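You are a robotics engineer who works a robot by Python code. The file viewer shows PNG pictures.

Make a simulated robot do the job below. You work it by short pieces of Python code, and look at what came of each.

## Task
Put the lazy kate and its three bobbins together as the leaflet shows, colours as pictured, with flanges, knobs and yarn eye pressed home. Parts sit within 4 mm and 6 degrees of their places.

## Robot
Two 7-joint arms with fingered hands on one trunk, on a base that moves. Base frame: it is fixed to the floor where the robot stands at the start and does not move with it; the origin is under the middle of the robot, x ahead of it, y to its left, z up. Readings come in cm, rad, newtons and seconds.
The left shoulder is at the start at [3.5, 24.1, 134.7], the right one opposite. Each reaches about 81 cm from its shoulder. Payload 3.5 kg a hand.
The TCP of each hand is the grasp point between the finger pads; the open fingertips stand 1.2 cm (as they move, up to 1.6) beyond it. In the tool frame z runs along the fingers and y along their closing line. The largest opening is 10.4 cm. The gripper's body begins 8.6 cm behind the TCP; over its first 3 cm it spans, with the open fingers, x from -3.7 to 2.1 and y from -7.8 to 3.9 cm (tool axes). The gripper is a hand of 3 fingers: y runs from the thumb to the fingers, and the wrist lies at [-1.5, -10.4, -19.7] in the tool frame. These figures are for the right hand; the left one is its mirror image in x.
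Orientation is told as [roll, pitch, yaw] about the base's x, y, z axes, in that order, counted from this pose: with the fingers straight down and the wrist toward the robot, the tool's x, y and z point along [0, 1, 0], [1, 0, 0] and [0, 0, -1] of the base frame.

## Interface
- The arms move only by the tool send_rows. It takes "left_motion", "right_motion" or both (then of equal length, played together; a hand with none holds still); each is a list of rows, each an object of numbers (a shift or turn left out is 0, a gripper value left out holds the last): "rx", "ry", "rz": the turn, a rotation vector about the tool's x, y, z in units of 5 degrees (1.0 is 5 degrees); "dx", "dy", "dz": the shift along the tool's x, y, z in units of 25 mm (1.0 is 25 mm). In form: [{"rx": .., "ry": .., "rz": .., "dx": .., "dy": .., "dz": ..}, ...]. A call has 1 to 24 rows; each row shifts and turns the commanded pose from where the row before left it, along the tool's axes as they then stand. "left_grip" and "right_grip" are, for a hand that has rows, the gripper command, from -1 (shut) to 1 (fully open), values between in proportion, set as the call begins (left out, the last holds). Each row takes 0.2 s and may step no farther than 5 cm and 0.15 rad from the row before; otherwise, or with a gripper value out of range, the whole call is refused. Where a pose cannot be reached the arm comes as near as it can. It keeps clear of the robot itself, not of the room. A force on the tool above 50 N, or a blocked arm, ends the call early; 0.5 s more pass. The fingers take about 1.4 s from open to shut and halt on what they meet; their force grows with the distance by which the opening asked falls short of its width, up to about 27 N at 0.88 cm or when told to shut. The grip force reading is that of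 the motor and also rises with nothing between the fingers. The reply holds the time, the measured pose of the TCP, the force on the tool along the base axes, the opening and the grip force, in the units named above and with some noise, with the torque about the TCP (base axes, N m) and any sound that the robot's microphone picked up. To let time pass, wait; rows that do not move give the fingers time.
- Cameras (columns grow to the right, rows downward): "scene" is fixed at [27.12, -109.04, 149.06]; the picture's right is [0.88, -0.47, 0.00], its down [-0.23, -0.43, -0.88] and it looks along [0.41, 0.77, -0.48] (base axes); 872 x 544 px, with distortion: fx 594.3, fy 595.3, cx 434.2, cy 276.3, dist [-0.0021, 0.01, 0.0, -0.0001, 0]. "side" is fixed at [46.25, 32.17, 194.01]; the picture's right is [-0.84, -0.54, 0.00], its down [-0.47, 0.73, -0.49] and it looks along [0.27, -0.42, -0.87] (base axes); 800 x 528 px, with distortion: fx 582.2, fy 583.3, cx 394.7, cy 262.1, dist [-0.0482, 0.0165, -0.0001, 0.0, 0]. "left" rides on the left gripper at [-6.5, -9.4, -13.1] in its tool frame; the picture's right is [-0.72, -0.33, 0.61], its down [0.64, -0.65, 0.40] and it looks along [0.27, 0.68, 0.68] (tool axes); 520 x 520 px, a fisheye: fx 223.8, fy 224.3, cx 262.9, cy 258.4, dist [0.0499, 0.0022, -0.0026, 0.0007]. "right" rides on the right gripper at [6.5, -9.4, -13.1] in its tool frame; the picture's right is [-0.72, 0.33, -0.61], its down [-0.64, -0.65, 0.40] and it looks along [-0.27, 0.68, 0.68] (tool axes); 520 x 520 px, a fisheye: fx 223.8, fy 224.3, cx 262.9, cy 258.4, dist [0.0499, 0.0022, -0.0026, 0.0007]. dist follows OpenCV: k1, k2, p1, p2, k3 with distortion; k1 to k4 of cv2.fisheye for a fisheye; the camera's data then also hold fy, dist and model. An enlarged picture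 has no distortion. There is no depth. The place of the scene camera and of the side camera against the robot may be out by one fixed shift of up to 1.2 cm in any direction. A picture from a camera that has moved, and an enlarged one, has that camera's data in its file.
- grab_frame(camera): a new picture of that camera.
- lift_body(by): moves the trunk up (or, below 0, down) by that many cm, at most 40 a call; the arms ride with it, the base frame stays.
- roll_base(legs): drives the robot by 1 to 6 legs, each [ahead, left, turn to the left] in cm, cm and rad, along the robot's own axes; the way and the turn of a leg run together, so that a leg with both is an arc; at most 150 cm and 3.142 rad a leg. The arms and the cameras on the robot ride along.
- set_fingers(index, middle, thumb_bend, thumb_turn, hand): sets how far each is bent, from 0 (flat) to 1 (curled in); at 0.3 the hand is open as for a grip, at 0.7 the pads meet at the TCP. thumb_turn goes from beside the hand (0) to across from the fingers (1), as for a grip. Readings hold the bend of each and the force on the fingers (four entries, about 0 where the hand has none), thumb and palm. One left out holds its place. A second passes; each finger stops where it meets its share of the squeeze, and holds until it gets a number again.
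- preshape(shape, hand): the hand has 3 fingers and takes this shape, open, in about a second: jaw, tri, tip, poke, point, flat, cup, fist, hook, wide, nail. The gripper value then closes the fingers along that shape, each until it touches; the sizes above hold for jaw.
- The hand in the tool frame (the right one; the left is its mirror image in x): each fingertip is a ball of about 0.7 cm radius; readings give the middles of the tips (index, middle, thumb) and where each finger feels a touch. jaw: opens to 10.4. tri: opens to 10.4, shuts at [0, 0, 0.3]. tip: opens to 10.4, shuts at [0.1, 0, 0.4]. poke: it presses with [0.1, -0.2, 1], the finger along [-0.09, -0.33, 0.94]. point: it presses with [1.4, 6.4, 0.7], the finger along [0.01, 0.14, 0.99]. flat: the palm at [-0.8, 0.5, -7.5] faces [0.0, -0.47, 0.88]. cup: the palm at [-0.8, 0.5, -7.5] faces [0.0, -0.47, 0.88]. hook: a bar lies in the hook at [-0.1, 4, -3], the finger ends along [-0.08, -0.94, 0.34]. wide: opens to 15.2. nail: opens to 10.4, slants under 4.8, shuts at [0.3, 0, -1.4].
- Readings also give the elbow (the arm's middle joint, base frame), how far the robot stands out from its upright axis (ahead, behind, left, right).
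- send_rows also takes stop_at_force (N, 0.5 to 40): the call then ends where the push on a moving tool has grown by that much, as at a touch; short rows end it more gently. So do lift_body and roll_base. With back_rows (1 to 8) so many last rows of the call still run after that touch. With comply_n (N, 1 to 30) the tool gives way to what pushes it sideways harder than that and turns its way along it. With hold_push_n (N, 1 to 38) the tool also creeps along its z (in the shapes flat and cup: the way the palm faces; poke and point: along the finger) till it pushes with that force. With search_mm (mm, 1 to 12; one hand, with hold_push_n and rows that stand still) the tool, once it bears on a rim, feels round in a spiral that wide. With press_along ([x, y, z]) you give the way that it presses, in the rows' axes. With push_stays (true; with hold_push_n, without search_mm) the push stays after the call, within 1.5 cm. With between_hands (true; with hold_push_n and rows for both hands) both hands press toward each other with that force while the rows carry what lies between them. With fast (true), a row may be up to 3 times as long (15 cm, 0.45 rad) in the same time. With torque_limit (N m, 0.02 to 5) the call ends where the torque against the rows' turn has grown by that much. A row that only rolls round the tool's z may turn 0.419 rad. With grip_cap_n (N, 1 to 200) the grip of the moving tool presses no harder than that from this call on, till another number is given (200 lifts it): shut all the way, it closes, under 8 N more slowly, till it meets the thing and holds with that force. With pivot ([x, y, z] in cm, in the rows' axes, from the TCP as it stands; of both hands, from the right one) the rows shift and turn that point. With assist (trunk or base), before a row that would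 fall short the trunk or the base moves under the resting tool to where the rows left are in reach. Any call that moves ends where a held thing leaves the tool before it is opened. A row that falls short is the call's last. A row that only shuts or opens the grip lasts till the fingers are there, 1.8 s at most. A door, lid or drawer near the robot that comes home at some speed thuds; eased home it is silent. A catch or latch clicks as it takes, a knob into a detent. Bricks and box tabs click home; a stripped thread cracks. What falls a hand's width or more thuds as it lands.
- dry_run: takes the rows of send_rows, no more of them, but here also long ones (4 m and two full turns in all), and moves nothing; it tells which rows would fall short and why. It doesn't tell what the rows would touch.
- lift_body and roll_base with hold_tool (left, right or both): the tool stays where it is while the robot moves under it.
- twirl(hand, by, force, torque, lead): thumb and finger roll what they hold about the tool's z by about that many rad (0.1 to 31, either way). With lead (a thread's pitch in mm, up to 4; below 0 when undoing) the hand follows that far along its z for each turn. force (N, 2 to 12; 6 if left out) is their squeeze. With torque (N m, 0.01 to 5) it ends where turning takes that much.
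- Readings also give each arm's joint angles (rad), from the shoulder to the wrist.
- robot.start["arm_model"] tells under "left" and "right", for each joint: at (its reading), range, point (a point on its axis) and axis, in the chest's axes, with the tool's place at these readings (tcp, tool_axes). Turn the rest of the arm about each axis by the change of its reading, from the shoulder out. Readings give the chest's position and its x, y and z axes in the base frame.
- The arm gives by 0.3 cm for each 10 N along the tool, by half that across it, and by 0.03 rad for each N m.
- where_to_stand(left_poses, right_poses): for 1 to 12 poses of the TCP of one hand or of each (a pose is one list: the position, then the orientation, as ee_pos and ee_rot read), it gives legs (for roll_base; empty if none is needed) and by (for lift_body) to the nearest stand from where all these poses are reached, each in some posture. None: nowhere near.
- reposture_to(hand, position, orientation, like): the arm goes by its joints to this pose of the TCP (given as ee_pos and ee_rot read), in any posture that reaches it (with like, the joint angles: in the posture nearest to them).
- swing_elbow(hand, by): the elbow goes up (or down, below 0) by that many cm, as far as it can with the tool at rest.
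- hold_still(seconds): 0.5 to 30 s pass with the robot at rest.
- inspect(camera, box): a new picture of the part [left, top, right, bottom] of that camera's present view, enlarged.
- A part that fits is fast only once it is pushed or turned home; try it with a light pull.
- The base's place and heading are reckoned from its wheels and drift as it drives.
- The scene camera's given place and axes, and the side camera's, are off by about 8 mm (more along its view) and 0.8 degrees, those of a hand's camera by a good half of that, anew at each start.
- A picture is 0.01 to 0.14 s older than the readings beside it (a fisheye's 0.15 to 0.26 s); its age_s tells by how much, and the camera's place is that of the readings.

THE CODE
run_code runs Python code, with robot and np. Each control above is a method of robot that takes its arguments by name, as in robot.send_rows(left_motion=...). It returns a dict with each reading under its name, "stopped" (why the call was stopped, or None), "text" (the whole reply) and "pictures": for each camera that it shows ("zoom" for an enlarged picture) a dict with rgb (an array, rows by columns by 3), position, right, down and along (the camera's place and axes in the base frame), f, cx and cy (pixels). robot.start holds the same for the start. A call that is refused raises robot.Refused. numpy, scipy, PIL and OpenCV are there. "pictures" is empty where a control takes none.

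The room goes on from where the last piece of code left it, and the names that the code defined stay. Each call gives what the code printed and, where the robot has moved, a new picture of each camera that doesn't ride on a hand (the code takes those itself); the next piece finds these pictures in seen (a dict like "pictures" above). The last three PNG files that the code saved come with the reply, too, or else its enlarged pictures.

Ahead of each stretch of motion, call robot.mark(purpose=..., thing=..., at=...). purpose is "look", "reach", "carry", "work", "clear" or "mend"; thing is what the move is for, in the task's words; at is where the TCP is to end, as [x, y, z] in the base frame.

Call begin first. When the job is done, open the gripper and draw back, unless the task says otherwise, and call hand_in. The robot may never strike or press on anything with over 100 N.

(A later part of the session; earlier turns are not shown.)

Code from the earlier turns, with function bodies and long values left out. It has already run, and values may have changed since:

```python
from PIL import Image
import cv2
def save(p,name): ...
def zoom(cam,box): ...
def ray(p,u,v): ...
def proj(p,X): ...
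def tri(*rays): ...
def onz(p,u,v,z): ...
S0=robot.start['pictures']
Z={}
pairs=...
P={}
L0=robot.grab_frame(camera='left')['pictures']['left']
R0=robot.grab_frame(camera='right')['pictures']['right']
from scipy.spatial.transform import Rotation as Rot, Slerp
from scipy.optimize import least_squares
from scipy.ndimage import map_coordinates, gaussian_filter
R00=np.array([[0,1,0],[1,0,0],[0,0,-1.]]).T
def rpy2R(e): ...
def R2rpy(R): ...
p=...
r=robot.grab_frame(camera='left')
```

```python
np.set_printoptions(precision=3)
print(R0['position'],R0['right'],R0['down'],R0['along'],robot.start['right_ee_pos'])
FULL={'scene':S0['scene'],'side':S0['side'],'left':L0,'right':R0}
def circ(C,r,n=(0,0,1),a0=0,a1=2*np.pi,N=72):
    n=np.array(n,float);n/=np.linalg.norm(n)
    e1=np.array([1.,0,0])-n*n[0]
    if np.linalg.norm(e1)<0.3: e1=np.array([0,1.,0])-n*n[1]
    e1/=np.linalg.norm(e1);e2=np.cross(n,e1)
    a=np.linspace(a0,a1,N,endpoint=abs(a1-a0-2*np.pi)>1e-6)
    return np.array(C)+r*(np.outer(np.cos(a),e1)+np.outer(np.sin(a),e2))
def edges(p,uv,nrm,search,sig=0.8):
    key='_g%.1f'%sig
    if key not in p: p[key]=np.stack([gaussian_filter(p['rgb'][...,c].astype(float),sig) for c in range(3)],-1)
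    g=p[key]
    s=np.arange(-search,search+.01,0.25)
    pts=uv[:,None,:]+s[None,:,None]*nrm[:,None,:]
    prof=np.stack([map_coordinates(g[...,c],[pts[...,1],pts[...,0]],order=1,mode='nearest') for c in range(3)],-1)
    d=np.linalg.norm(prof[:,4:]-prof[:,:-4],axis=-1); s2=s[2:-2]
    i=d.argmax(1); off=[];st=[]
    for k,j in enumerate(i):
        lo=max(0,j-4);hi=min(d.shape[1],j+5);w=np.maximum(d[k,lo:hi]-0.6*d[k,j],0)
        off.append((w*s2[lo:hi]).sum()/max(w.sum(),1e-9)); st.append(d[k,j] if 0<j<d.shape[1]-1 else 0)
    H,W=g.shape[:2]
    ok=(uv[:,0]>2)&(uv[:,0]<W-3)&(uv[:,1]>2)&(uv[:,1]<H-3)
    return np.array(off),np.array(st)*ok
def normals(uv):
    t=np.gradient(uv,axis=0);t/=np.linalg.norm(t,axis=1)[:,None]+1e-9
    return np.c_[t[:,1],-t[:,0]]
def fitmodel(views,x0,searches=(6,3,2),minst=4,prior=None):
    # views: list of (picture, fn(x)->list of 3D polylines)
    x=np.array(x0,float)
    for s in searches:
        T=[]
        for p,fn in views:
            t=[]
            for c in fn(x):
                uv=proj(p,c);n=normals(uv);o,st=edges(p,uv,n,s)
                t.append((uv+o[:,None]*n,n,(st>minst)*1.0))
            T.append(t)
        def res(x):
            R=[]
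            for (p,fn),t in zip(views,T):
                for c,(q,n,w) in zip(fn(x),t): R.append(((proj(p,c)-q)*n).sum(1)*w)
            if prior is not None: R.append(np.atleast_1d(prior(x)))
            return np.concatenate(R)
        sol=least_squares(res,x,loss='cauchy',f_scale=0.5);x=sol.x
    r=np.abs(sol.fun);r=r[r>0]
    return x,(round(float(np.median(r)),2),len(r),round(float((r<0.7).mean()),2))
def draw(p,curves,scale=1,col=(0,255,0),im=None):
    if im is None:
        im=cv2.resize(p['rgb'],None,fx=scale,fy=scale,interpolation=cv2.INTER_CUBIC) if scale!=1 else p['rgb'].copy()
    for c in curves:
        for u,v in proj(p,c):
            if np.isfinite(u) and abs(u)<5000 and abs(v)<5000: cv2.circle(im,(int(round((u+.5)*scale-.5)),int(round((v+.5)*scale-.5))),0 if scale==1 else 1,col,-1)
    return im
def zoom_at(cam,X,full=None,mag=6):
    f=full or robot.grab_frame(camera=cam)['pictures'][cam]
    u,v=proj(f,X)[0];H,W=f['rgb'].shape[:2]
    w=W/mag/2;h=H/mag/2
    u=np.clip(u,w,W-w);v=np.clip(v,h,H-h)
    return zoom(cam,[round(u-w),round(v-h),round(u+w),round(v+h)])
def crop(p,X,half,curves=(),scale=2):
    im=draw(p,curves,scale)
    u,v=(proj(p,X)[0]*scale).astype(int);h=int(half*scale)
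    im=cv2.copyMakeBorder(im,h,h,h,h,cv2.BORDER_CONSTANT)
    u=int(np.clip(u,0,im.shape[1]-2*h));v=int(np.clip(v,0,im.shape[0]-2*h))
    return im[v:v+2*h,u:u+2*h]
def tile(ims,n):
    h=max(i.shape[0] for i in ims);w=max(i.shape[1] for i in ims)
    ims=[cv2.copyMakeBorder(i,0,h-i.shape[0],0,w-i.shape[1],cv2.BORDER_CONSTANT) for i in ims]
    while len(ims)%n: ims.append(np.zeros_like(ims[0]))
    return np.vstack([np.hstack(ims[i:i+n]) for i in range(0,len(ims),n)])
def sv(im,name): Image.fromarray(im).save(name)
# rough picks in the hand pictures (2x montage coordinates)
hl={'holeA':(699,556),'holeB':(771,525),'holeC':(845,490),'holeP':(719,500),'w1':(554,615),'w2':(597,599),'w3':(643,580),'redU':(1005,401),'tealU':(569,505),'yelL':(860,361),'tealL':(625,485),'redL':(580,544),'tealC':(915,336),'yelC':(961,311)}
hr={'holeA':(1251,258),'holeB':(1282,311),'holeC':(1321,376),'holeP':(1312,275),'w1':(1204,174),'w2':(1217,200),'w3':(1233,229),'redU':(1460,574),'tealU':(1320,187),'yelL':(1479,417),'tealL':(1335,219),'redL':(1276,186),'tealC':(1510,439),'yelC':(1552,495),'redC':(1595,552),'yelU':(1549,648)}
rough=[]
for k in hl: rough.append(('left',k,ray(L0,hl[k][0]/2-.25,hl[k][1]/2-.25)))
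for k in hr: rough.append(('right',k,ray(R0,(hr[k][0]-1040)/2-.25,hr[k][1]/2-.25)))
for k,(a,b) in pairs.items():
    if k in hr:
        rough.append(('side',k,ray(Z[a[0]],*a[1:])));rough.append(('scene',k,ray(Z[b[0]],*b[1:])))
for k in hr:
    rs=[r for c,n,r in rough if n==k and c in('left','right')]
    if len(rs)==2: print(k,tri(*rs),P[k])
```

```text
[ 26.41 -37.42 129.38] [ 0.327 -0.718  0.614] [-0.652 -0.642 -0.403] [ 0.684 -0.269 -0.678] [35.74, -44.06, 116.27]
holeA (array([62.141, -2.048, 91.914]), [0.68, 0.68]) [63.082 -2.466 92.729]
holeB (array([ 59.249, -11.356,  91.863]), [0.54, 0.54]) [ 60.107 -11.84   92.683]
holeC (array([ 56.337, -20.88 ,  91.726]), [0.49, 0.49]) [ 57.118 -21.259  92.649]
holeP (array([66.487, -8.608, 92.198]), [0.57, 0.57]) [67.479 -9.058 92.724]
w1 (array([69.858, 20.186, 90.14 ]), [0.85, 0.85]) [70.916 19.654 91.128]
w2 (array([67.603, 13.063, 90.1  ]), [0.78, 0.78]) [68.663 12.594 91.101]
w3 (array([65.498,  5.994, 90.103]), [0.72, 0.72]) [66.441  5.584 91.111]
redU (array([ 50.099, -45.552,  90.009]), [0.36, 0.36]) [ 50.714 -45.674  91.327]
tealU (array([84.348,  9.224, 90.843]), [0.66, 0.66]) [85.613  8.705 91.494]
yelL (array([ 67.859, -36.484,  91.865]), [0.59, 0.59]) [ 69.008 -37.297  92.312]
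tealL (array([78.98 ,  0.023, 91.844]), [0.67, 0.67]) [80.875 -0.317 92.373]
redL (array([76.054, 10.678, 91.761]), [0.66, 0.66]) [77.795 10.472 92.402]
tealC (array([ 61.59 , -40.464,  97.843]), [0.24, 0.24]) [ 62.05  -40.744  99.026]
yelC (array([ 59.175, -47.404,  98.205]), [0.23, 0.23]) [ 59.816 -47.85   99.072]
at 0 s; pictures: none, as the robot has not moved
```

```python
CAL={c:np.zeros(6) for c in FULL}
def corr(p,cam=None,c=None):
    cam=cam or p['cam']
    c=CAL[cam] if c is None else c
    raw=p.get('raw') or {k:np.array(p[k],float) for k in('position','right','down','along')}
    R=np.array([raw['right'],raw['down'],raw['along']]).T
    U,_,Vt=np.linalg.svd(R);R=U@Vt
    q=dict(p);q['raw']=raw;q['cam']=cam
    q['position']=raw['position']+R@c[3:]
    R2=R@Rot.from_rotvec(c[:3]).as_matrix()
    q['right'],q['down'],q['along']=R2.T
    return q
def ncoord(p,d):
    c=np.array([p['right'],p['down'],p['along']])@d; return c/np.linalg.norm(c)
# obs: (cam, rawpose dict, name, unit dir in cam frame, sigma)
def mkobs(p,cam,name,X,sig):
    q=p
    raw=p.get('raw') or {k:np.array(p[k],float) for k in('position','right','down','along')}
    return (cam,raw,name,ncoord(q,np.array(X)-q['position']),sig)
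def bundle(OBS,P0,extra=None,fix=()):
    names=sorted({o[2] for o in OBS});cams=list(CAL)
    x0=np.concatenate([CAL[c] for c in cams]+[P0[n] for n in names])
    idx={n:24+3*i for i,n in enumerate(names)}
    ci=np.array([cams.index(o[0]) for o in OBS]);pi=np.array([idx[o[2]] for o in OBS])
    Rr=np.array([np.array([o[1]['right'],o[1]['down'],o[1]['along']]).T for o in OBS]);pos=np.array([o[1]['position'] for o in OBS])
    D=np.array([o[3] for o in OBS]);sg=np.array([o[4] for o in OBS])
    def rr(x):
        C=x[:24].reshape(4,6);dR=Rot.from_rotvec(C[:,:3]).as_matrix()
        o=pos+np.einsum('nij,nj->ni',Rr,C[ci,3:]);d=np.einsum('nij,njk,nk->ni',Rr,dR[ci],D)
        X=np.stack([x[pi],x[pi+1],x[pi+2]],1)
        return np.cross(X-o,d)
    def res(x):
        C=x[:24].reshape(4,6)
        pr=[]
        for i,c in enumerate(cams):
            f=c in('scene','side')
            pr+=list(C[i,:3]/(0.012 if f else 0.006))+list(C[i,3:]/(1.0 if f else 0.35))
        out=[(rr(x)/sg[:,None]).ravel(),pr]
        if extra: out.append(extra({n:x[idx[n]:idx[n]+3] for n in names}))
        return np.concatenate(out)
    s=least_squares(res,x0,loss='soft_l1',f_scale=2.0)
    x=s.x
    return {c:x[6*i:6*i+6] for i,c in enumerate(cams)},{n:x[idx[n]:idx[n]+3] for n in names},np.linalg.norm(rr(x),axis=1)
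OBS=[mkobs(FULL[c],c,k,r[0]+r[1],0.05 if c in('side','scene') else 0.15) for c,k,r in rough]
def level(Pp):
    g=[['holeA','holeB','holeC','holeP'],['w1','w2','w3'],['redU','yelU','tealU'],['redL','yelL','tealL'],['tealC','redC','yelC']]
    out=[]
    for G in g:
        z=np.array([Pp[n][2] for n in G if n in Pp])
        if len(z)>1: out+=list((z-z.mean())/0.02)
    return np.array(out)
CAL,PB,e=bundle(OBS,P,level)
print(CAL);print(e.round(2))
for k in PB: print(k,PB[k])
```

```text
{'scene': array([-0.007, -0.008,  0.006, -0.552,  0.167, -0.13 ]), 'side': array([-0.005, -0.003, -0.002,  0.212, -0.087,  0.255]), 'left': array([-0.004, -0.   , -0.003,  0.005,  0.2  , -0.235]), 'right': array([-0.001,  0.005,  0.009,  0.119, -0.204,  0.304])}
[0.13 0.08 0.05 0.13 0.12 0.04 0.1  0.02 0.16 0.16 0.36 0.35 0.14 0.09 0.03 0.09 0.06 0.21 0.04 0.09 0.13 0.14 0.18 0.38 0.28 0.12 0.2  0.02 0.13
 0.09 0.01 0.02 0.01 0.02 0.02 0.01 0.01 0.04 0.02 0.01 0.01 0.01 0.01 0.03 0.03 0.03 0.01 0.03 0.02 0.02 0.02 0.02 0.01 0.02 0.01 0.02 0.03 0.02
 0.03 0.02 0.01 0.01]
holeA [62.3   -2.137 91.961]
holeB [ 59.348 -11.514  91.959]
holeC [ 56.381 -20.95   91.956]
holeP [66.737 -8.694 91.96 ]
redC [ 56.992 -54.519  98.328]
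redL [77.003 10.895 91.501]
redU [ 50.052 -45.357  90.597]
tealC [ 61.444 -40.363  98.318]
tealL [80.116  0.117 91.497]
tealU [84.862  9.177 90.598]
w1 [70.081 20.058 90.276]
w2 [67.836 12.966 90.275]
w3 [65.639  5.933 90.28 ]
yelC [ 59.247 -47.458  98.325]
yelL [ 68.382 -36.87   91.498]
yelU [ 49.302 -57.822  90.6  ]
at 0 s; pictures: none, as the robot has not moved
```

```python
rad={'hole':0.68,'w':1.8,'redL':0.85,'tealL':0.85,'yelL':0.85,'U':0.43,'C':0.43}
def r0(k):
    if k.startswith('hole'): return 0.68
    if k[0]=='w': return 1.8
    if k.endswith('L'): return 0.85
    return 0.43
def centre(p,X,r,searches=(5,3,2),a0=0,a1=2*np.pi):
    x,q=fitmodel([(p,lambda x:[circ([x[0],x[1],X[2]],x[2],a0=a0,a1=a1)])],[X[0],X[1],r],searches)
    return np.array([x[0],x[1],X[2]]),x[2],q
ZP={};ims=[];OBS0=[]
for cam in FULL:
    f=corr(FULL[cam],cam)
    for k in PB:
        if cam=='left' and k not in hl: continue
        if cam=='scene' and k=='w3': continue
        p=corr(zoom_at(cam,PB[k],f),cam);ZP[cam,k]=p
        if k[0]=='w' and cam!='side': r=0.45
        else: r=r0(k)
        X,rr_,q=centre(p,PB[k],r)
        print(cam,k,X-PB[k],round(rr_,3),q)
        ims.append(crop(p,X,55,[circ(X,rr_,N=24)],1))
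        OBS0.append(mkobs(p,cam,k,X,0.02 if cam in('side','scene') else 0.04)+(q,))
sv(cv2.resize(tile(ims,10),None,fx=1.5,fy=1.5),'a.png')
```

```text
scene holeA [-0.013  0.012  0.   ] 0.711 (0.09, 72, 1.0)
scene holeB [-0.018 -0.026  0.   ] 0.714 (0.11, 72, 1.0)
scene holeC [-0.001 -0.002  0.   ] 0.717 (0.1, 72, 1.0)
scene holeP [-0.024 -0.034  0.   ] 0.713 (0.08, 72, 1.0)
scene redC [0.021 0.04  0.   ] 0.447 (0.04, 72, 1.0)
scene redL [-0.043 -0.059  0.   ] 0.888 (0.26, 70, 0.93)
scene redU [0.002 0.016 0.   ] 0.447 (0.03, 72, 1.0)
scene tealC [0.02  0.023 0.   ] 0.448 (0.03, 72, 1.0)
scene tealL [-0.085 -0.112  0.   ] 0.899 (0.25, 72, 0.81)
scene tealU [-0.064 -0.063  0.   ] 0.44 (0.03, 72, 1.0)
scene w1 [0.005 0.059 0.   ] 0.442 (0.07, 72, 1.0)
scene w2 [0.016 0.069 0.   ] 0.443 (0.09, 72, 1.0)
scene yelC [-0.019  0.037  0.   ] 0.447 (0.04, 72, 1.0)
scene yelL [-0.1   -0.161  0.   ] 0.912 (0.15, 72, 0.94)
scene yelU [0.015 0.03  0.   ] 0.447 (0.06, 72, 1.0)
side holeA [-0.004  0.028  0.   ] 0.718 (0.12, 72, 1.0)
side holeB [ 0.008 -0.013  0.   ] 0.719 (0.09, 72, 1.0)
side holeC [0.016 0.007 0.   ] 0.721 (0.07, 72, 1.0)
side holeP [0.029 0.008 0.   ] 0.72 (0.1, 72, 1.0)
side redC [ 0.045 -0.013  0.   ] 0.44 (0.04, 72, 1.0)
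side redL [0.025 0.037 0.   ] 0.917 (0.06, 72, 1.0)
side redU [ 0.022 -0.01   0.   ] 0.44 (0.04, 72, 1.0)
side tealC [ 0.022 -0.037  0.   ] 0.439 (0.03, 72, 1.0)
side tealL [0.018 0.024 0.   ] 0.918 (0.07, 72, 1.0)
side tealU [ 0.028 -0.022  0.   ] 0.441 (0.05, 72, 1.0)
side w1 [-0.008 -0.022  0.   ] 1.68 (0.08, 72, 1.0)
side w2 [0.027 0.012 0.   ] 1.68 (0.09, 72, 1.0)
side w3 [ 0.004 -0.018  0.   ] 1.681 (0.07, 72, 0.99)
side yelC [-0.003 -0.003  0.   ] 0.439 (0.04, 72, 1.0)
side yelL [ 0.016 -0.028  0.   ] 0.917 (0.07, 72, 1.0)
side yelU [ 0.039 -0.005  0.   ] 0.439 (0.04, 72, 1.0)
left holeA [-0.146  0.101  0.   ] 0.715 (0.07, 72, 1.0)
left holeB [-0.164  0.061  0.   ] 0.716 (0.07, 72, 1.0)
left holeC [-0.127  0.074  0.   ] 0.718 (0.05, 72, 1.0)
left holeP [-0.138  0.092  0.   ] 0.714 (0.07, 72, 1.0)
left redL [-0.115  0.116  0.   ] 1.016 (0.16, 66, 0.94)
left redU [-0.063 -0.001  0.   ] 0.419 (0.04, 72, 1.0)
left tealC [-0.001  0.026  0.   ] 0.397 (0.07, 72, 1.0)
left tealL [-0.096  0.083  0.   ] 1.002 (0.19, 58, 0.83)
left tealU [-0.22   0.054  0.   ] 0.434 (0.04, 72, 1.0)
left w1 [-0.187  0.048  0.   ] 0.438 (0.06, 72, 1.0)
left w2 [-0.162  0.078  0.   ] 0.44 (0.04, 72, 1.0)
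left w3 [-0.187  0.048  0.   ] 0.44 (0.03, 72, 1.0)
left yelC [-0.033  0.057  0.   ] 0.413 (0.12, 72, 1.0)
left yelL [-0.154  0.075  0.   ] 0.918 (0.09, 64, 1.0)
right holeA [ 0.071 -0.034  0.   ] 0.711 (0.06, 72, 1.0)
right holeB [ 0.034 -0.12   0.   ] 0.717 (0.05, 72, 1.0)
right holeC [ 0.013 -0.155  0.   ] 0.722 (0.06, 72, 1.0)
right holeP [ 0.124 -0.067  0.   ] 0.718 (0.06, 72, 1.0)
right redC [ 0.124 -0.126  0.   ] 0.526 (0.34, 37, 0.73)
right redL [0.365 0.175 0.   ] 0.953 (0.14, 72, 1.0)
right redU [-0.057 -0.242  0.   ] 0.442 (0.04, 72, 1.0)
right tealC [ 0.109 -0.076  0.   ] 0.52 (0.48, 44, 0.7)
right tealL [0.425 0.099 0.   ] 1.012 (0.06, 70, 1.0)
right tealU [0.758 0.414 0.   ] 0.039 (0.08, 69, 0.96)
right w1 [0.189 0.045 0.   ] 0.44 (0.12, 72, 0.99)
right w2 [0.188 0.038 0.   ] 0.43 (0.12, 72, 1.0)
right w3 [ 0.132 -0.021  0.   ] 0.435 (0.09, 72, 1.0)
right yelC [ 0.125 -0.105  0.   ] 0.536 (0.38, 44, 0.7)
right yelL [ 0.057 -0.281  0.   ] 0.918 (0.07, 72, 1.0)
right yelU [-0.066 -0.282  0.   ] 0.442 (0.04, 72, 1.0)
at 0 s; pictures: a.png
```

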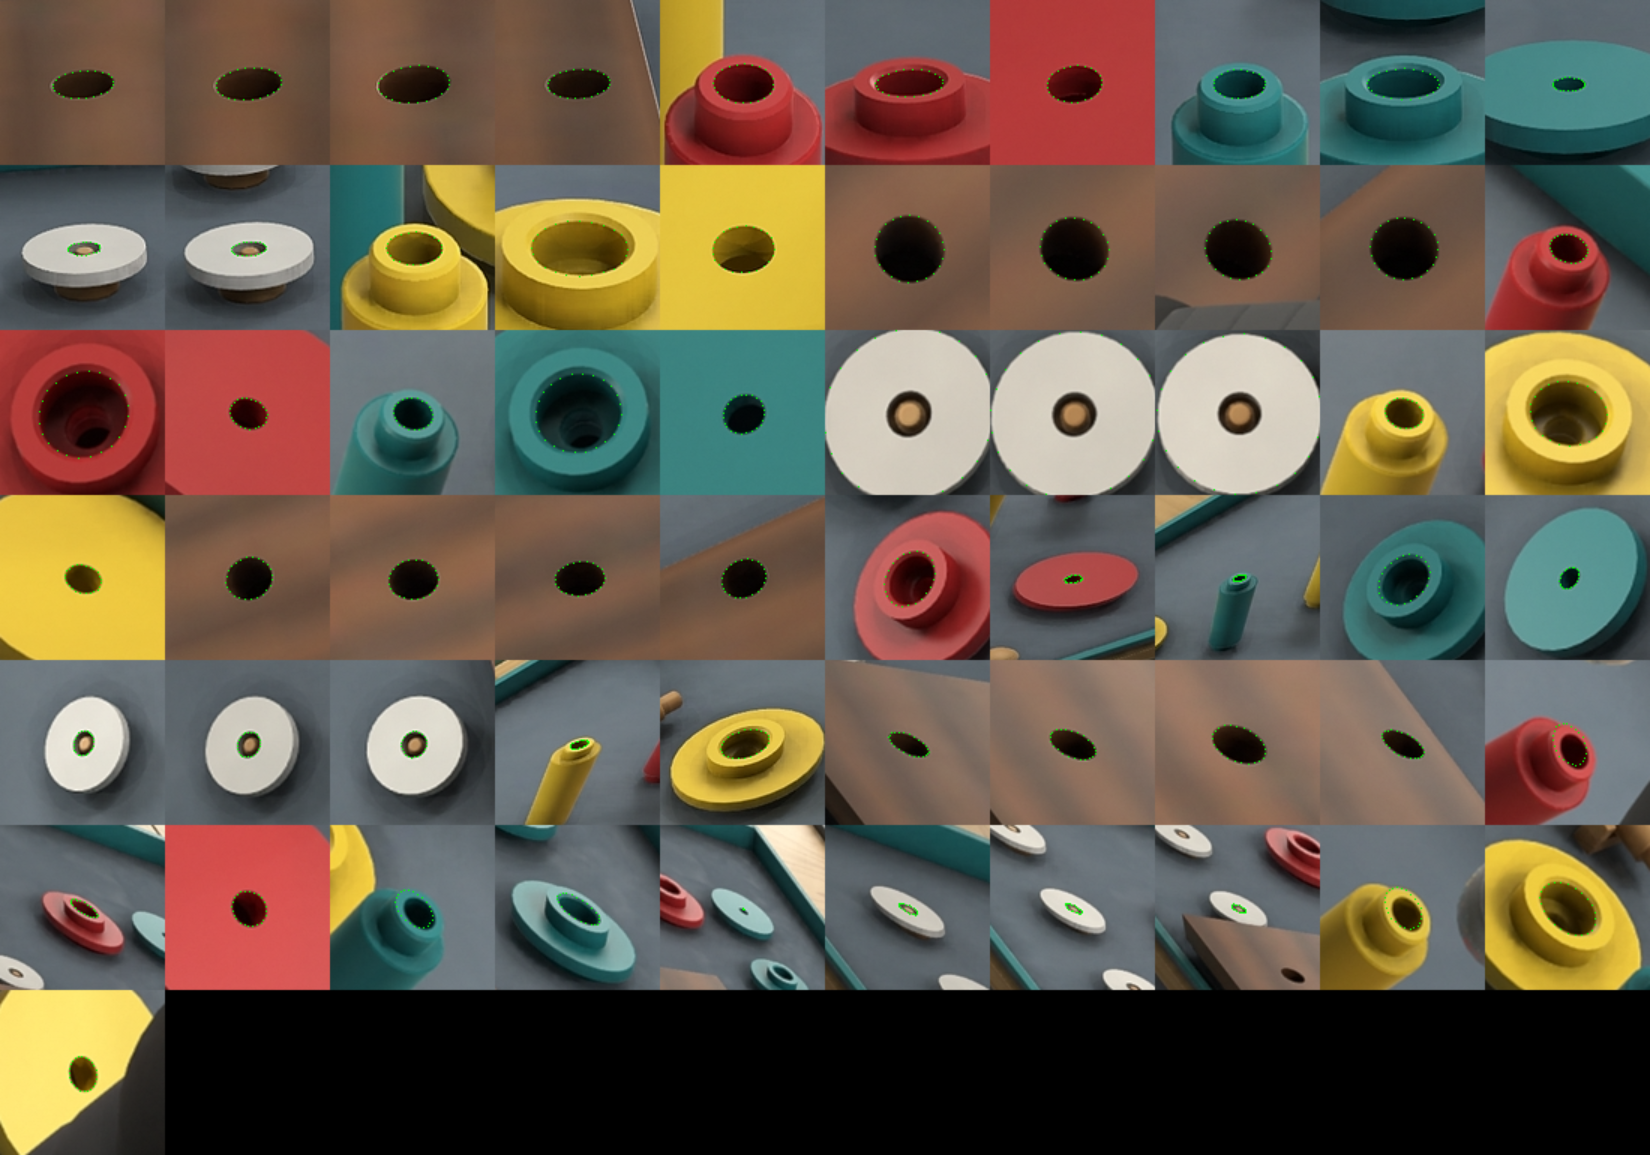

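```python
def mkall(skipL=True):
    O=[]
    for (cam,k),p in ZP.items():
        if k.endswith('L') and cam!='side': continue
        p=corr(p,cam)
        r=0.715 if k.startswith('hole') else 0.917 if k.endswith('L') else 0.44
        X,rr_,q=centre(p,PB[k],r,searches=(3,2,2) if it else (5,3,2))
        if abs(rr_-r)<0.03 and q[2]>0.9 and not k.endswith('L'):
            O.append(mkobs(p,cam,k,X,0.01 if cam in('side','scene') else 0.02))
        elif not k.endswith('L'): print('skip',cam,k,rr_,q)
    return O
for it in range(3):
    OBS=mkall()
    CAL,Pn,e=bundle(OBS,PB,level);PB.update(Pn)
    print(e.round(3))
print(CAL)
for k in PB: print(k,PB[k])
```

```text
skip left tealC 0.396964015814725 (0.07, 72, 1.0)
skip right redC 0.5344517159701391 (0.41, 38, 0.68)
skip right tealC 0.5301996093912555 (0.39, 45, 0.76)
skip right tealU 0.03817552662225076 (0.08, 69, 0.97)
skip right yelC 0.536129704140429 (0.39, 44, 0.73)
[0.003 0.003 0.003 0.005 0.003 0.001 0.005 0.001 0.004 0.003 0.001 0.003 0.004 0.008 0.003 0.006 0.004 0.002 0.005 0.003 0.007 0.002 0.003 0.003
 0.003 0.013 0.022 0.017 0.002 0.009 0.01  0.016 0.003 0.013 0.014 0.007 0.002 0.013 0.009 0.001 0.006 0.005 0.005 0.001]
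skip left tealC 0.3974909174952838 (0.06, 72, 1.0)
[0.003 0.002 0.002 0.004 0.004 0.001 0.005 0.001 0.004 0.003 0.002 0.003 0.004 0.008 0.002 0.006 0.004 0.002 0.005 0.001 0.008 0.001 0.002 0.004
 0.003 0.013 0.022 0.017 0.001 0.01  0.012 0.017 0.003 0.012 0.014 0.006 0.004 0.009 0.007 0.006 0.005 0.011 0.011 0.011 0.008 0.005 0.006 0.006]
skip left tealC 0.3976258271256628 (0.06, 72, 1.0)
[0.003 0.002 0.002 0.004 0.004 0.001 0.005 0.001 0.004 0.003 0.002 0.003 0.004 0.008 0.002 0.006 0.004 0.002 0.005 0.001 0.008 0.001 0.002 0.004
 0.003 0.013 0.022 0.017 0.001 0.01  0.012 0.017 0.003 0.012 0.014 0.006 0.004 0.009 0.007 0.006 0.005 0.011 0.011 0.011 0.008 0.005 0.006 0.006]
{'scene': array([-0.008, -0.006,  0.002, -0.737,  0.16 , -0.644]), 'side': array([-0.006, -0.001, -0.002,  0.074, -0.125,  0.065]), 'left': array([-0.002, -0.002, -0.002,  0.088,  0.25 , -0.316]), 'right': array([-0.003,  0.001,  0.007,  0.094, -0.351,  0.434])}
holeA [62.247 -2.083 91.822]
holeB [ 59.287 -11.527  91.822]
holeC [ 56.325 -20.974  91.823]
holeP [66.718 -8.673 91.824]
redC [ 56.966 -54.608  98.272]
redL [77.003 10.895 91.501]
redU [ 49.98  -45.463  90.481]
tealC [ 61.412 -40.434  98.272]
tealL [80.116  0.117 91.497]
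tealU [84.875  9.225 90.483]
w1 [70.042 20.128 90.155]
w2 [67.817 13.05  90.152]
w3 [65.593  5.968 90.152]
yelC [ 59.186 -47.518  98.269]
yelL [ 68.382 -36.87   91.498]
yelU [ 49.247 -57.956  90.486]
at 0 s; pictures: none, as the robot has not moved
```

```python
def Zm(cam,X,mag=6):
    f=corr(robot.grab_frame(camera=cam)['pictures'][cam],cam) if cam in('left','right') else corr(FULL[cam],cam)
    return corr(zoom_at(cam,X,f,mag),cam)
for k,(a,b) in pairs.items():
    if k not in PB or k.endswith('L'):
        PB[k],e=tri(ray(corr(Z[a[0]],'side'),*a[1:]),ray(corr(Z[b[0]],'scene'),*b[1:]));print(k,PB[k],e)
ims=[]
for k in ['rod1ft','rod1tip','posttip','postend','k1','eye']:
    for cam in('side','scene'):
        p=Zm(cam,PB[k]);ZP[cam,k+'_']=p;ims.append(crop(p,PB[k],70,[],3))
sv(tile(ims,4),'a.png')
ims=[]
for k in ['yelL','redU','redC','w2']:
    for cam in('scene','right'):
        X=PB[k]-[0,0,4 if k=='redC' else 0.5]
        p=Zm(cam,X);ZP[cam,k+'_']=p;ims.append(crop(p,X,150,[],1.5))
sv(tile(ims,4),'b.png')
```

```text
redL [77.014 10.948 91.426] [0.01, 0.01]
tealL [80.15   0.147 91.417] [0.04, 0.04]
yelL [ 68.381 -36.95   91.404] [0.02, 0.02]
rod1tip [ 73.287 -20.699  90.29 ] [0.04, 0.04]
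rod2tip [ 77.09  -21.904  90.326] [0.06, 0.06]
rod3tip [ 80.792 -23.082  90.345] [0.05, 0.05]
rod1ft [77.671 -6.613 90.56 ] [0.02, 0.02]
rod2ft [81.375 -7.783 90.579] [0.05, 0.05]
rod3ft [85.168 -8.993 90.557] [0.07, 0.07]
posttip [ 73.972 -38.576  90.406] [0.05, 0.05]
postend [ 77.452 -27.453  90.367] [0.01, 0.01]
k1 [ 71.616 -24.82   90.91 ] [0.04, 0.04]
k2 [ 56.795 -34.304  90.864] [0.03, 0.03]
k3 [ 47.857 -36.711  90.831] [0.02, 0.02]
eye [ 78.405 -37.711  91.562] [0.05, 0.05]
corner1 [ 62.377 -28.013  91.792] [0.02, 0.02]
corner2 [71.223  0.25  91.756] [0.06, 0.06]
corner3 [59.596  4.126 91.669] [0.07, 0.07]
at 0 s; pictures: a.png, b.png
```

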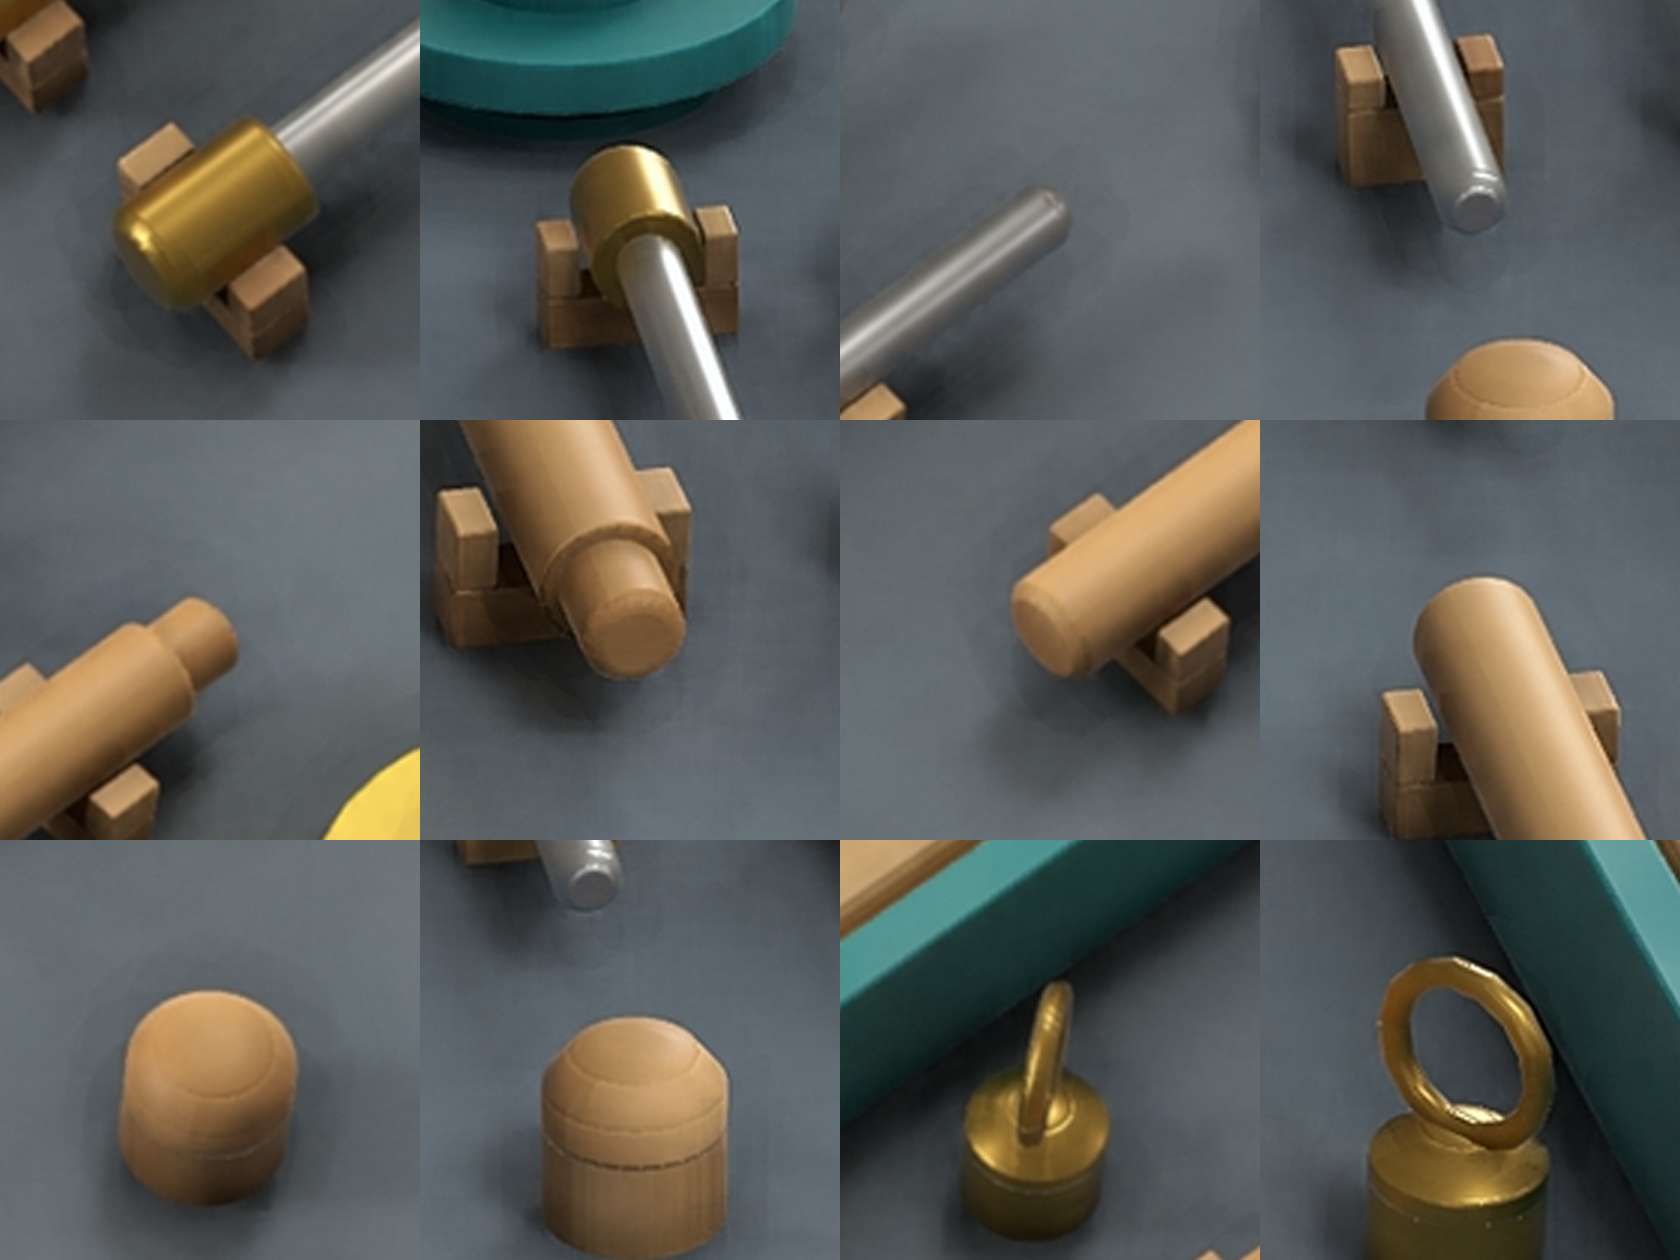

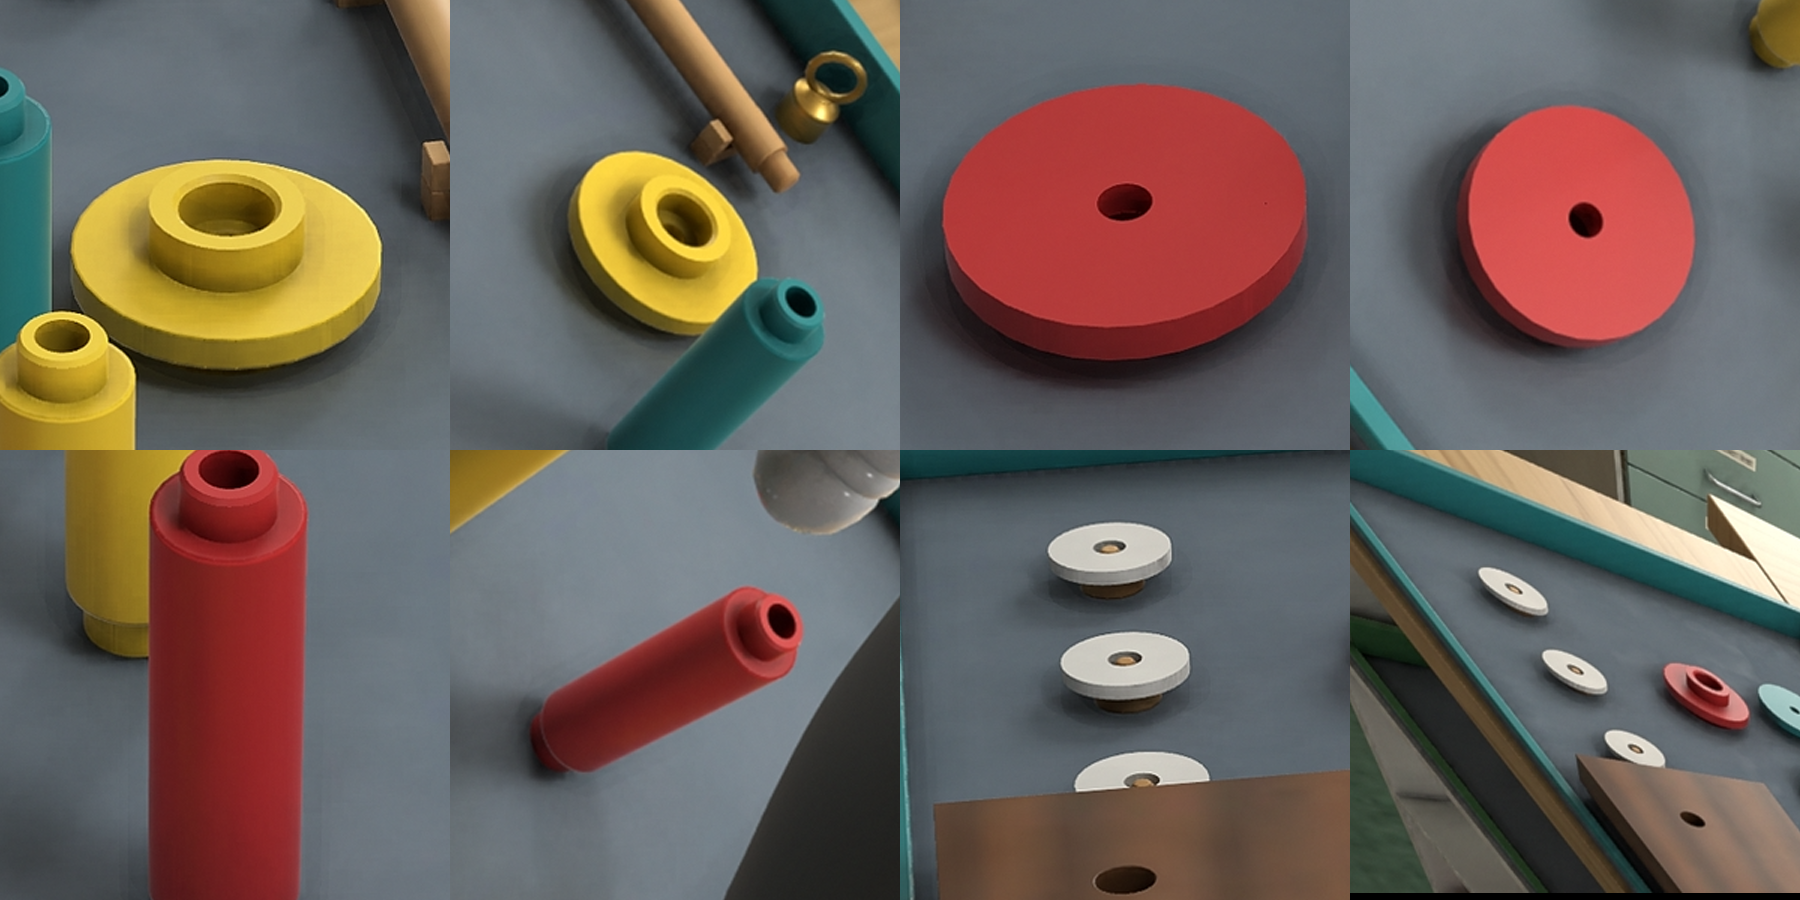

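```python
def unit(v): v=np.array(v,float);return v/np.linalg.norm(v)
def sides(p,A,B,r,N=30):
    A=np.array(A,float);B=np.array(B,float);a=unit(B-A);w=p['position']-A;w=w-a*(w@a);D=np.linalg.norm(w);w/=D;s=np.cross(a,w)
    c=r/D;sn=np.sqrt(1-c*c);t=np.linspace(0,1,N)[:,None]
    return [A+(B-A)*t+r*(c*w+k*sn*s) for k in(1,-1)]
def arc(p,C,r,n=(0,0,1),near=True,span=75,N=40):
    C=np.array(C,float);a=unit(n);w=p['position']-C;w=unit(w-a*(w@a));s=np.cross(a,w)
    if not near: w=-w
    t=np.radians(np.linspace(-span,span,N))
    return C+r*(np.outer(np.cos(t),w)+np.outer(np.sin(t),s))
ez=np.array([0,0,1.])
ims=[]
def show(views,x,X,half=110,scale=2):
    for p,fn in views: ims.append(crop(p,X,half,[c[::3] for c in fn(x)],scale))
# upper flange: R, thickness
X=PB['redU'];vs=[(p,lambda x,p=p:[circ(X,x[0]),arc(p,X-ez*x[1],x[0])]) for p in(corr(ZP['scene','redU_']),corr(ZP['side','redU']))]
x,q=fitmodel(vs,[2.9,0.7]);print('U',x,q);show(vs,x,X,130,1.7)
# lower flange
for k in('yelL','tealL','redL'):
    X=PB[k];vs=[(p,lambda x,p=p:[arc(p,[x[0],x[1],x[2]],x[3],span=90),arc(p,[x[0],x[1],x[4]],x[5],span=130),arc(p,[x[0],x[1],x[6]],x[5])]) for p in(corr(ZP['scene',k]),corr(ZP['side',k]))]
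    x,q=fitmodel(vs,[X[0],X[1],91.43,1.45,90.5,2.9,89.8]);print(k,x,q);PB[k]=x[:3]
    if k=='yelL':show(vs,x,X,130,1.7)
X=PB['w2'];vs=[(p,lambda x,p=p:[circ(X,x[0]),arc(p,X-ez*x[1],x[0])]) for p in(corr(ZP['scene','w2']),)]
x,q=fitmodel(vs,[1.68,0.4]);print('w',x,q);show(vs,x,X,70,3)
X=PB['redC'];p=corr(ZP['scene','redC_'])
vs=[(p,lambda x,p=p:sides(p,X-ez*1.2,X-ez*8,x[0])+[arc(p,X-ez*x[1],x[0]),arc(p,X-ez*x[2],x[0]),arc(p,X-ez*x[3],x[4],span=60)]+sides(p,X-ez*.2,X-ez*.7,x[5],8))]
x,q=fitmodel(vs,[1.15,0.9,8.45,9.35,0.85,0.7]);print('core',x,q);show(vs,x,X-ez*4.5,220,1)
for k in('k1','k2','k3'):
    X=PB[k];vs=[(p,lambda x,p=p:sides(p,[x[0],x[1],89.1],[x[0],x[1],90.4],x[2],15)+[arc(p,[x[0],x[1],x[3]],x[2],span=60)]) for p in(Zm('scene',X),Zm('side',X))]
    x,q=fitmodel(vs,[X[0],X[1],0.98,88.9]);print(k,x,q);PB[k]=np.array([x[0],x[1],x[3]])
    if k=='k1': show(vs,x,X-ez,70,3)
sv(tile(ims,4),'a.png')
```

```text
U [2.963 0.686] (0.16, 223, 1.0)
yelL [ 68.369 -36.994  91.439   1.48   90.451   2.959  89.761] (0.14, 236, 0.99)
tealL [80.136  0.171 91.443  1.482 90.465  2.956 89.764] (0.2, 237, 0.96)
redL [77.025 10.988 91.443  1.485 90.459  2.96  89.762] (0.2, 235, 0.94)
w [1.678 0.393] (0.06, 111, 1.0)
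core [1.178 0.85  8.292 9.491 0.673 0.714] (0.14, 176, 0.89)
k1 [ 71.616 -24.87    0.982  88.959] (0.13, 138, 0.96)
k2 [ 56.742 -34.39    0.987  88.964] (0.1, 139, 0.99)
k3 [ 47.762 -36.817   0.991  88.979] (0.14, 140, 1.0)
at 0 s; pictures: a.png
```

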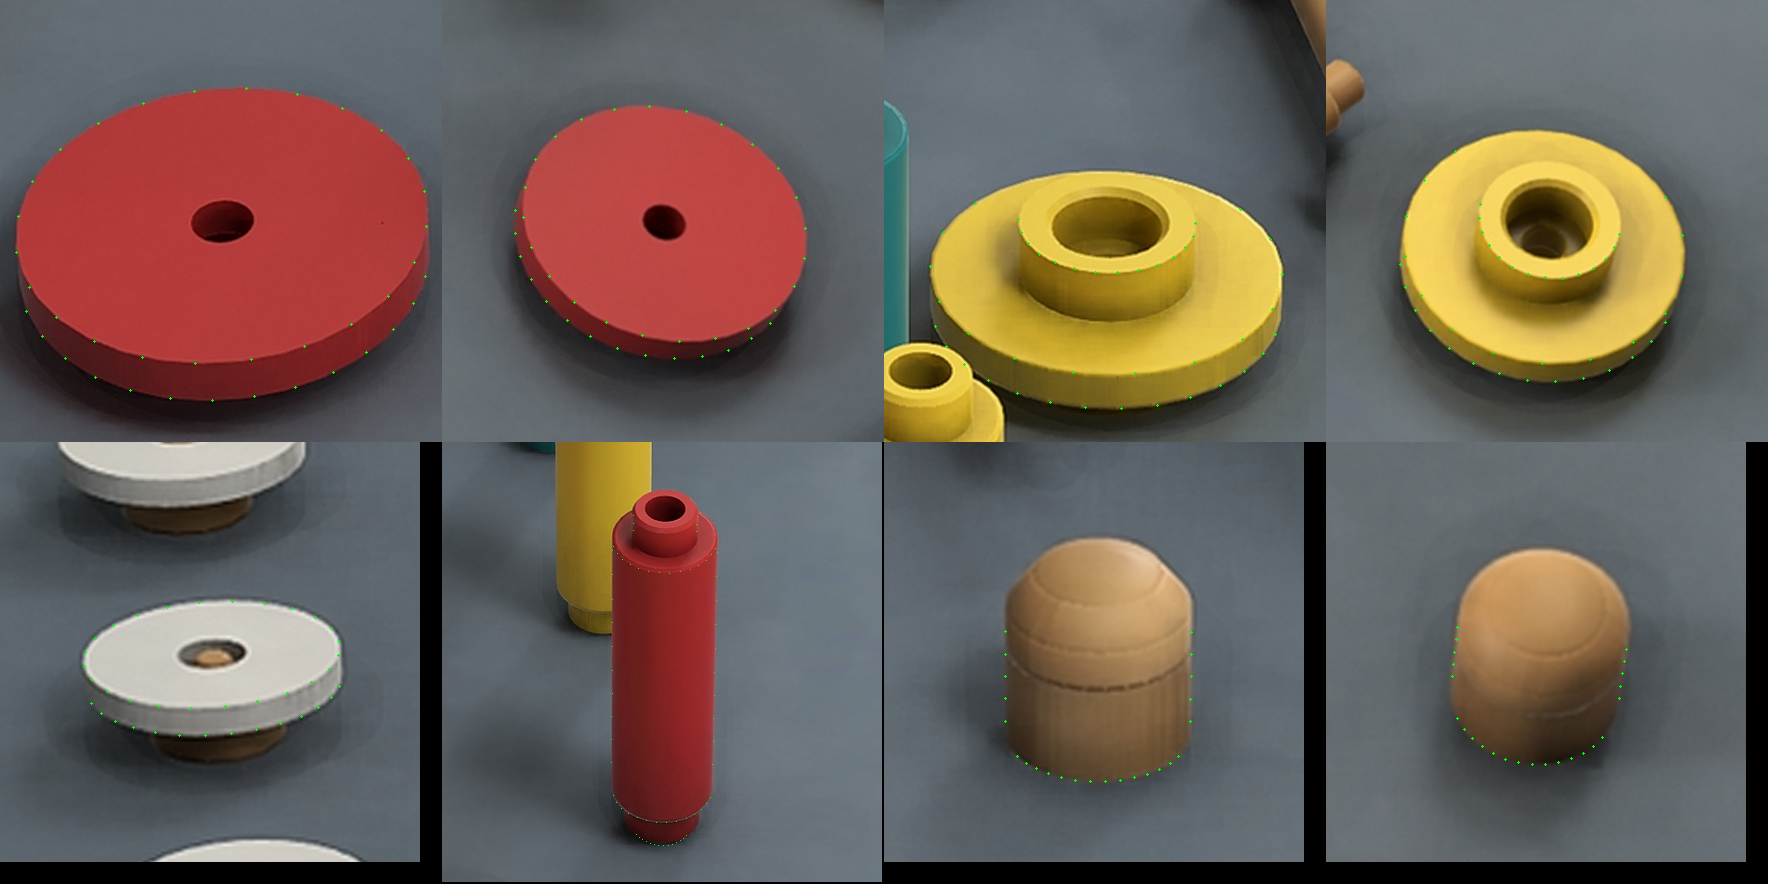

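```python
ims=[]
for i in '123':
    F=PB['rod%sft'%i];T=PB['rod%stip'%i];a=unit(T-F);M=(F+T)/2
    ps=[Zm('scene',M),Zm('side',M,5)]
    def fn(x,p):
        A=x[:3];B=x[3:6];a=unit(B-A)
        return sides(p,A+a*2.5,B-a*3.2,x[6])+sides(p,B-a*1.2,B-a*.4,x[6],6)+sides(p,A+a*1.35,A+a*1.75,x[7],5)
    vs=[(p,lambda x,p=p:fn(x,p)) for p in ps]
    x0=np.r_[F-a*0.95,T,0.35,0.64]
    x,q=fitmodel(vs,x0,prior=lambda x:[50*(x[:3]-x0[:3])@a,50*(x[3:6]-x0[3:6])@a]);print(i,x,q,unit(x[3:6]-x[:3]))
    PB['rodA'+i]=x[:3];PB['rodB'+i]=x[3:6]
    if i=='1':
        a=unit(x[3:6]-x[:3])
        for p in ps:
            ims.append(crop(p,x[:3]+a,50,[circ(x[:3],.52,a,N=20),circ(x[:3]+a*1.9,.64,a,N=20)],4))
            ims.append(crop(p,x[3:6],50,[circ(x[3:6],.22,a,N=12)],4))
F=PB['postend'];T=PB['posttip'];a=unit(T-F);M=(F+T)/2
ps=[Zm('scene',M),Zm('side',M,6)]
def fn(x,p):
    A=x[:3];B=x[3:6];a=unit(B-A)
    return sides(p,A+a*2.2,B-a*3.2,x[6])+sides(p,B-a*.7,B-a*.2,x[7],6)
vs=[(p,lambda x,p=p:fn(x,p)) for p in ps]
x0=np.r_[F,T,0.64,0.48]
x,q=fitmodel(vs,x0,prior=lambda x:[50*(x[:3]-x0[:3])@a,50*(x[3:6]-x0[3:6])@a]);print('post',x,q,unit(x[3:6]-x[:3]))
PB['postA']=x[:3];PB['postB']=x[3:6];a=unit(x[3:6]-x[:3])
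for p in ps:
    ims.append(crop(p,x[:3]+a,50,[circ(x[:3],.52,a,N=20)],4))
    ims.append(crop(p,x[3:6],50,[circ(x[3:6],.38,a,N=12),circ(x[3:6]-a*.9,.64,a,N=20)],4))
X=PB['eye'];ps=[Zm('scene',X),Zm('side',X),Zm('right',X),Zm('left',X)]
vs=[(p,lambda x,p=p:sides(p,[x[0],x[1],89.1],[x[0],x[1],90.2],x[2],15)+[arc(p,[x[0],x[1],x[3]],x[2],span=60)]) for p in ps[:2]]
x,q=fitmodel(vs,[X[0],X[1],0.88,88.97]);print('eye',x,q);PB['eyeB']=np.array([x[0],x[1],x[3]])
def torus(p,C,yaw,R,r,a0=-2.2,a1=2.2):
    e=np.array([np.cos(yaw),np.sin(yaw),0]);t=np.linspace(a0,a1,50)
    c=C+R*(np.outer(np.sin(t),e)+np.outer(np.cos(t),ez));tg=np.outer(np.cos(t),e)-np.outer(np.sin(t),ez)
    n=np.cross(tg,p['position']-c);n/=np.linalg.norm(n,axis=1)[:,None]
    return [c+r*n,c-r*n]
vs=[(p,lambda y,p=p:torus(p,np.array([x[0],x[1],y[0]]),y[1],y[2],y[3])) for p in (ps[0],ps[2])]
y,q=fitmodel(vs,[91.5,np.radians(-60),0.85,0.15]);print('ring',y,np.degrees(y[1]),q)
for p in ps: ims.append(crop(p,X-ez*.7,66,[c[::3] for c in torus(p,np.array([x[0],x[1],y[0]]),y[1],y[2],y[3])]+[circ([x[0],x[1],90.4],x[2],N=16)],3))
sv(tile(ims,4),'a.png')
```

```text
1 [ 78.166  -5.756  89.695  73.94  -20.862  88.141   0.38    0.619] (0.2, 91, 0.68) [-0.268 -0.958 -0.099]
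2 [ 81.789  -6.908  90.129  79.171 -22.437  84.814   0.41    0.619] (0.45, 93, 0.69) [-0.158 -0.934 -0.32 ]
3 [ 85.002  -7.959  91.349  86.095 -24.551  78.418   0.426   0.609] (0.37, 71, 0.8) [ 0.052 -0.788 -0.614]
code13:5: RuntimeWarning: invalid value encountered in sqrt
  c=r/D;sn=np.sqrt(1-c*c);t=np.linspace(0,1,N)[:,None]
post [ 77.69  -27.53   89.824  74.025 -38.593  90.271   0.697   0.514] (0.07, 142, 0.99) [-0.314 -0.949  0.038]
eye [ 78.437 -37.58    0.88   88.965] (0.12, 127, 0.94)
ring [91.448 -1.24   0.873  0.155] -71.04199647842749 (0.29, 194, 0.95)
at 0 s; pictures: a.png
```

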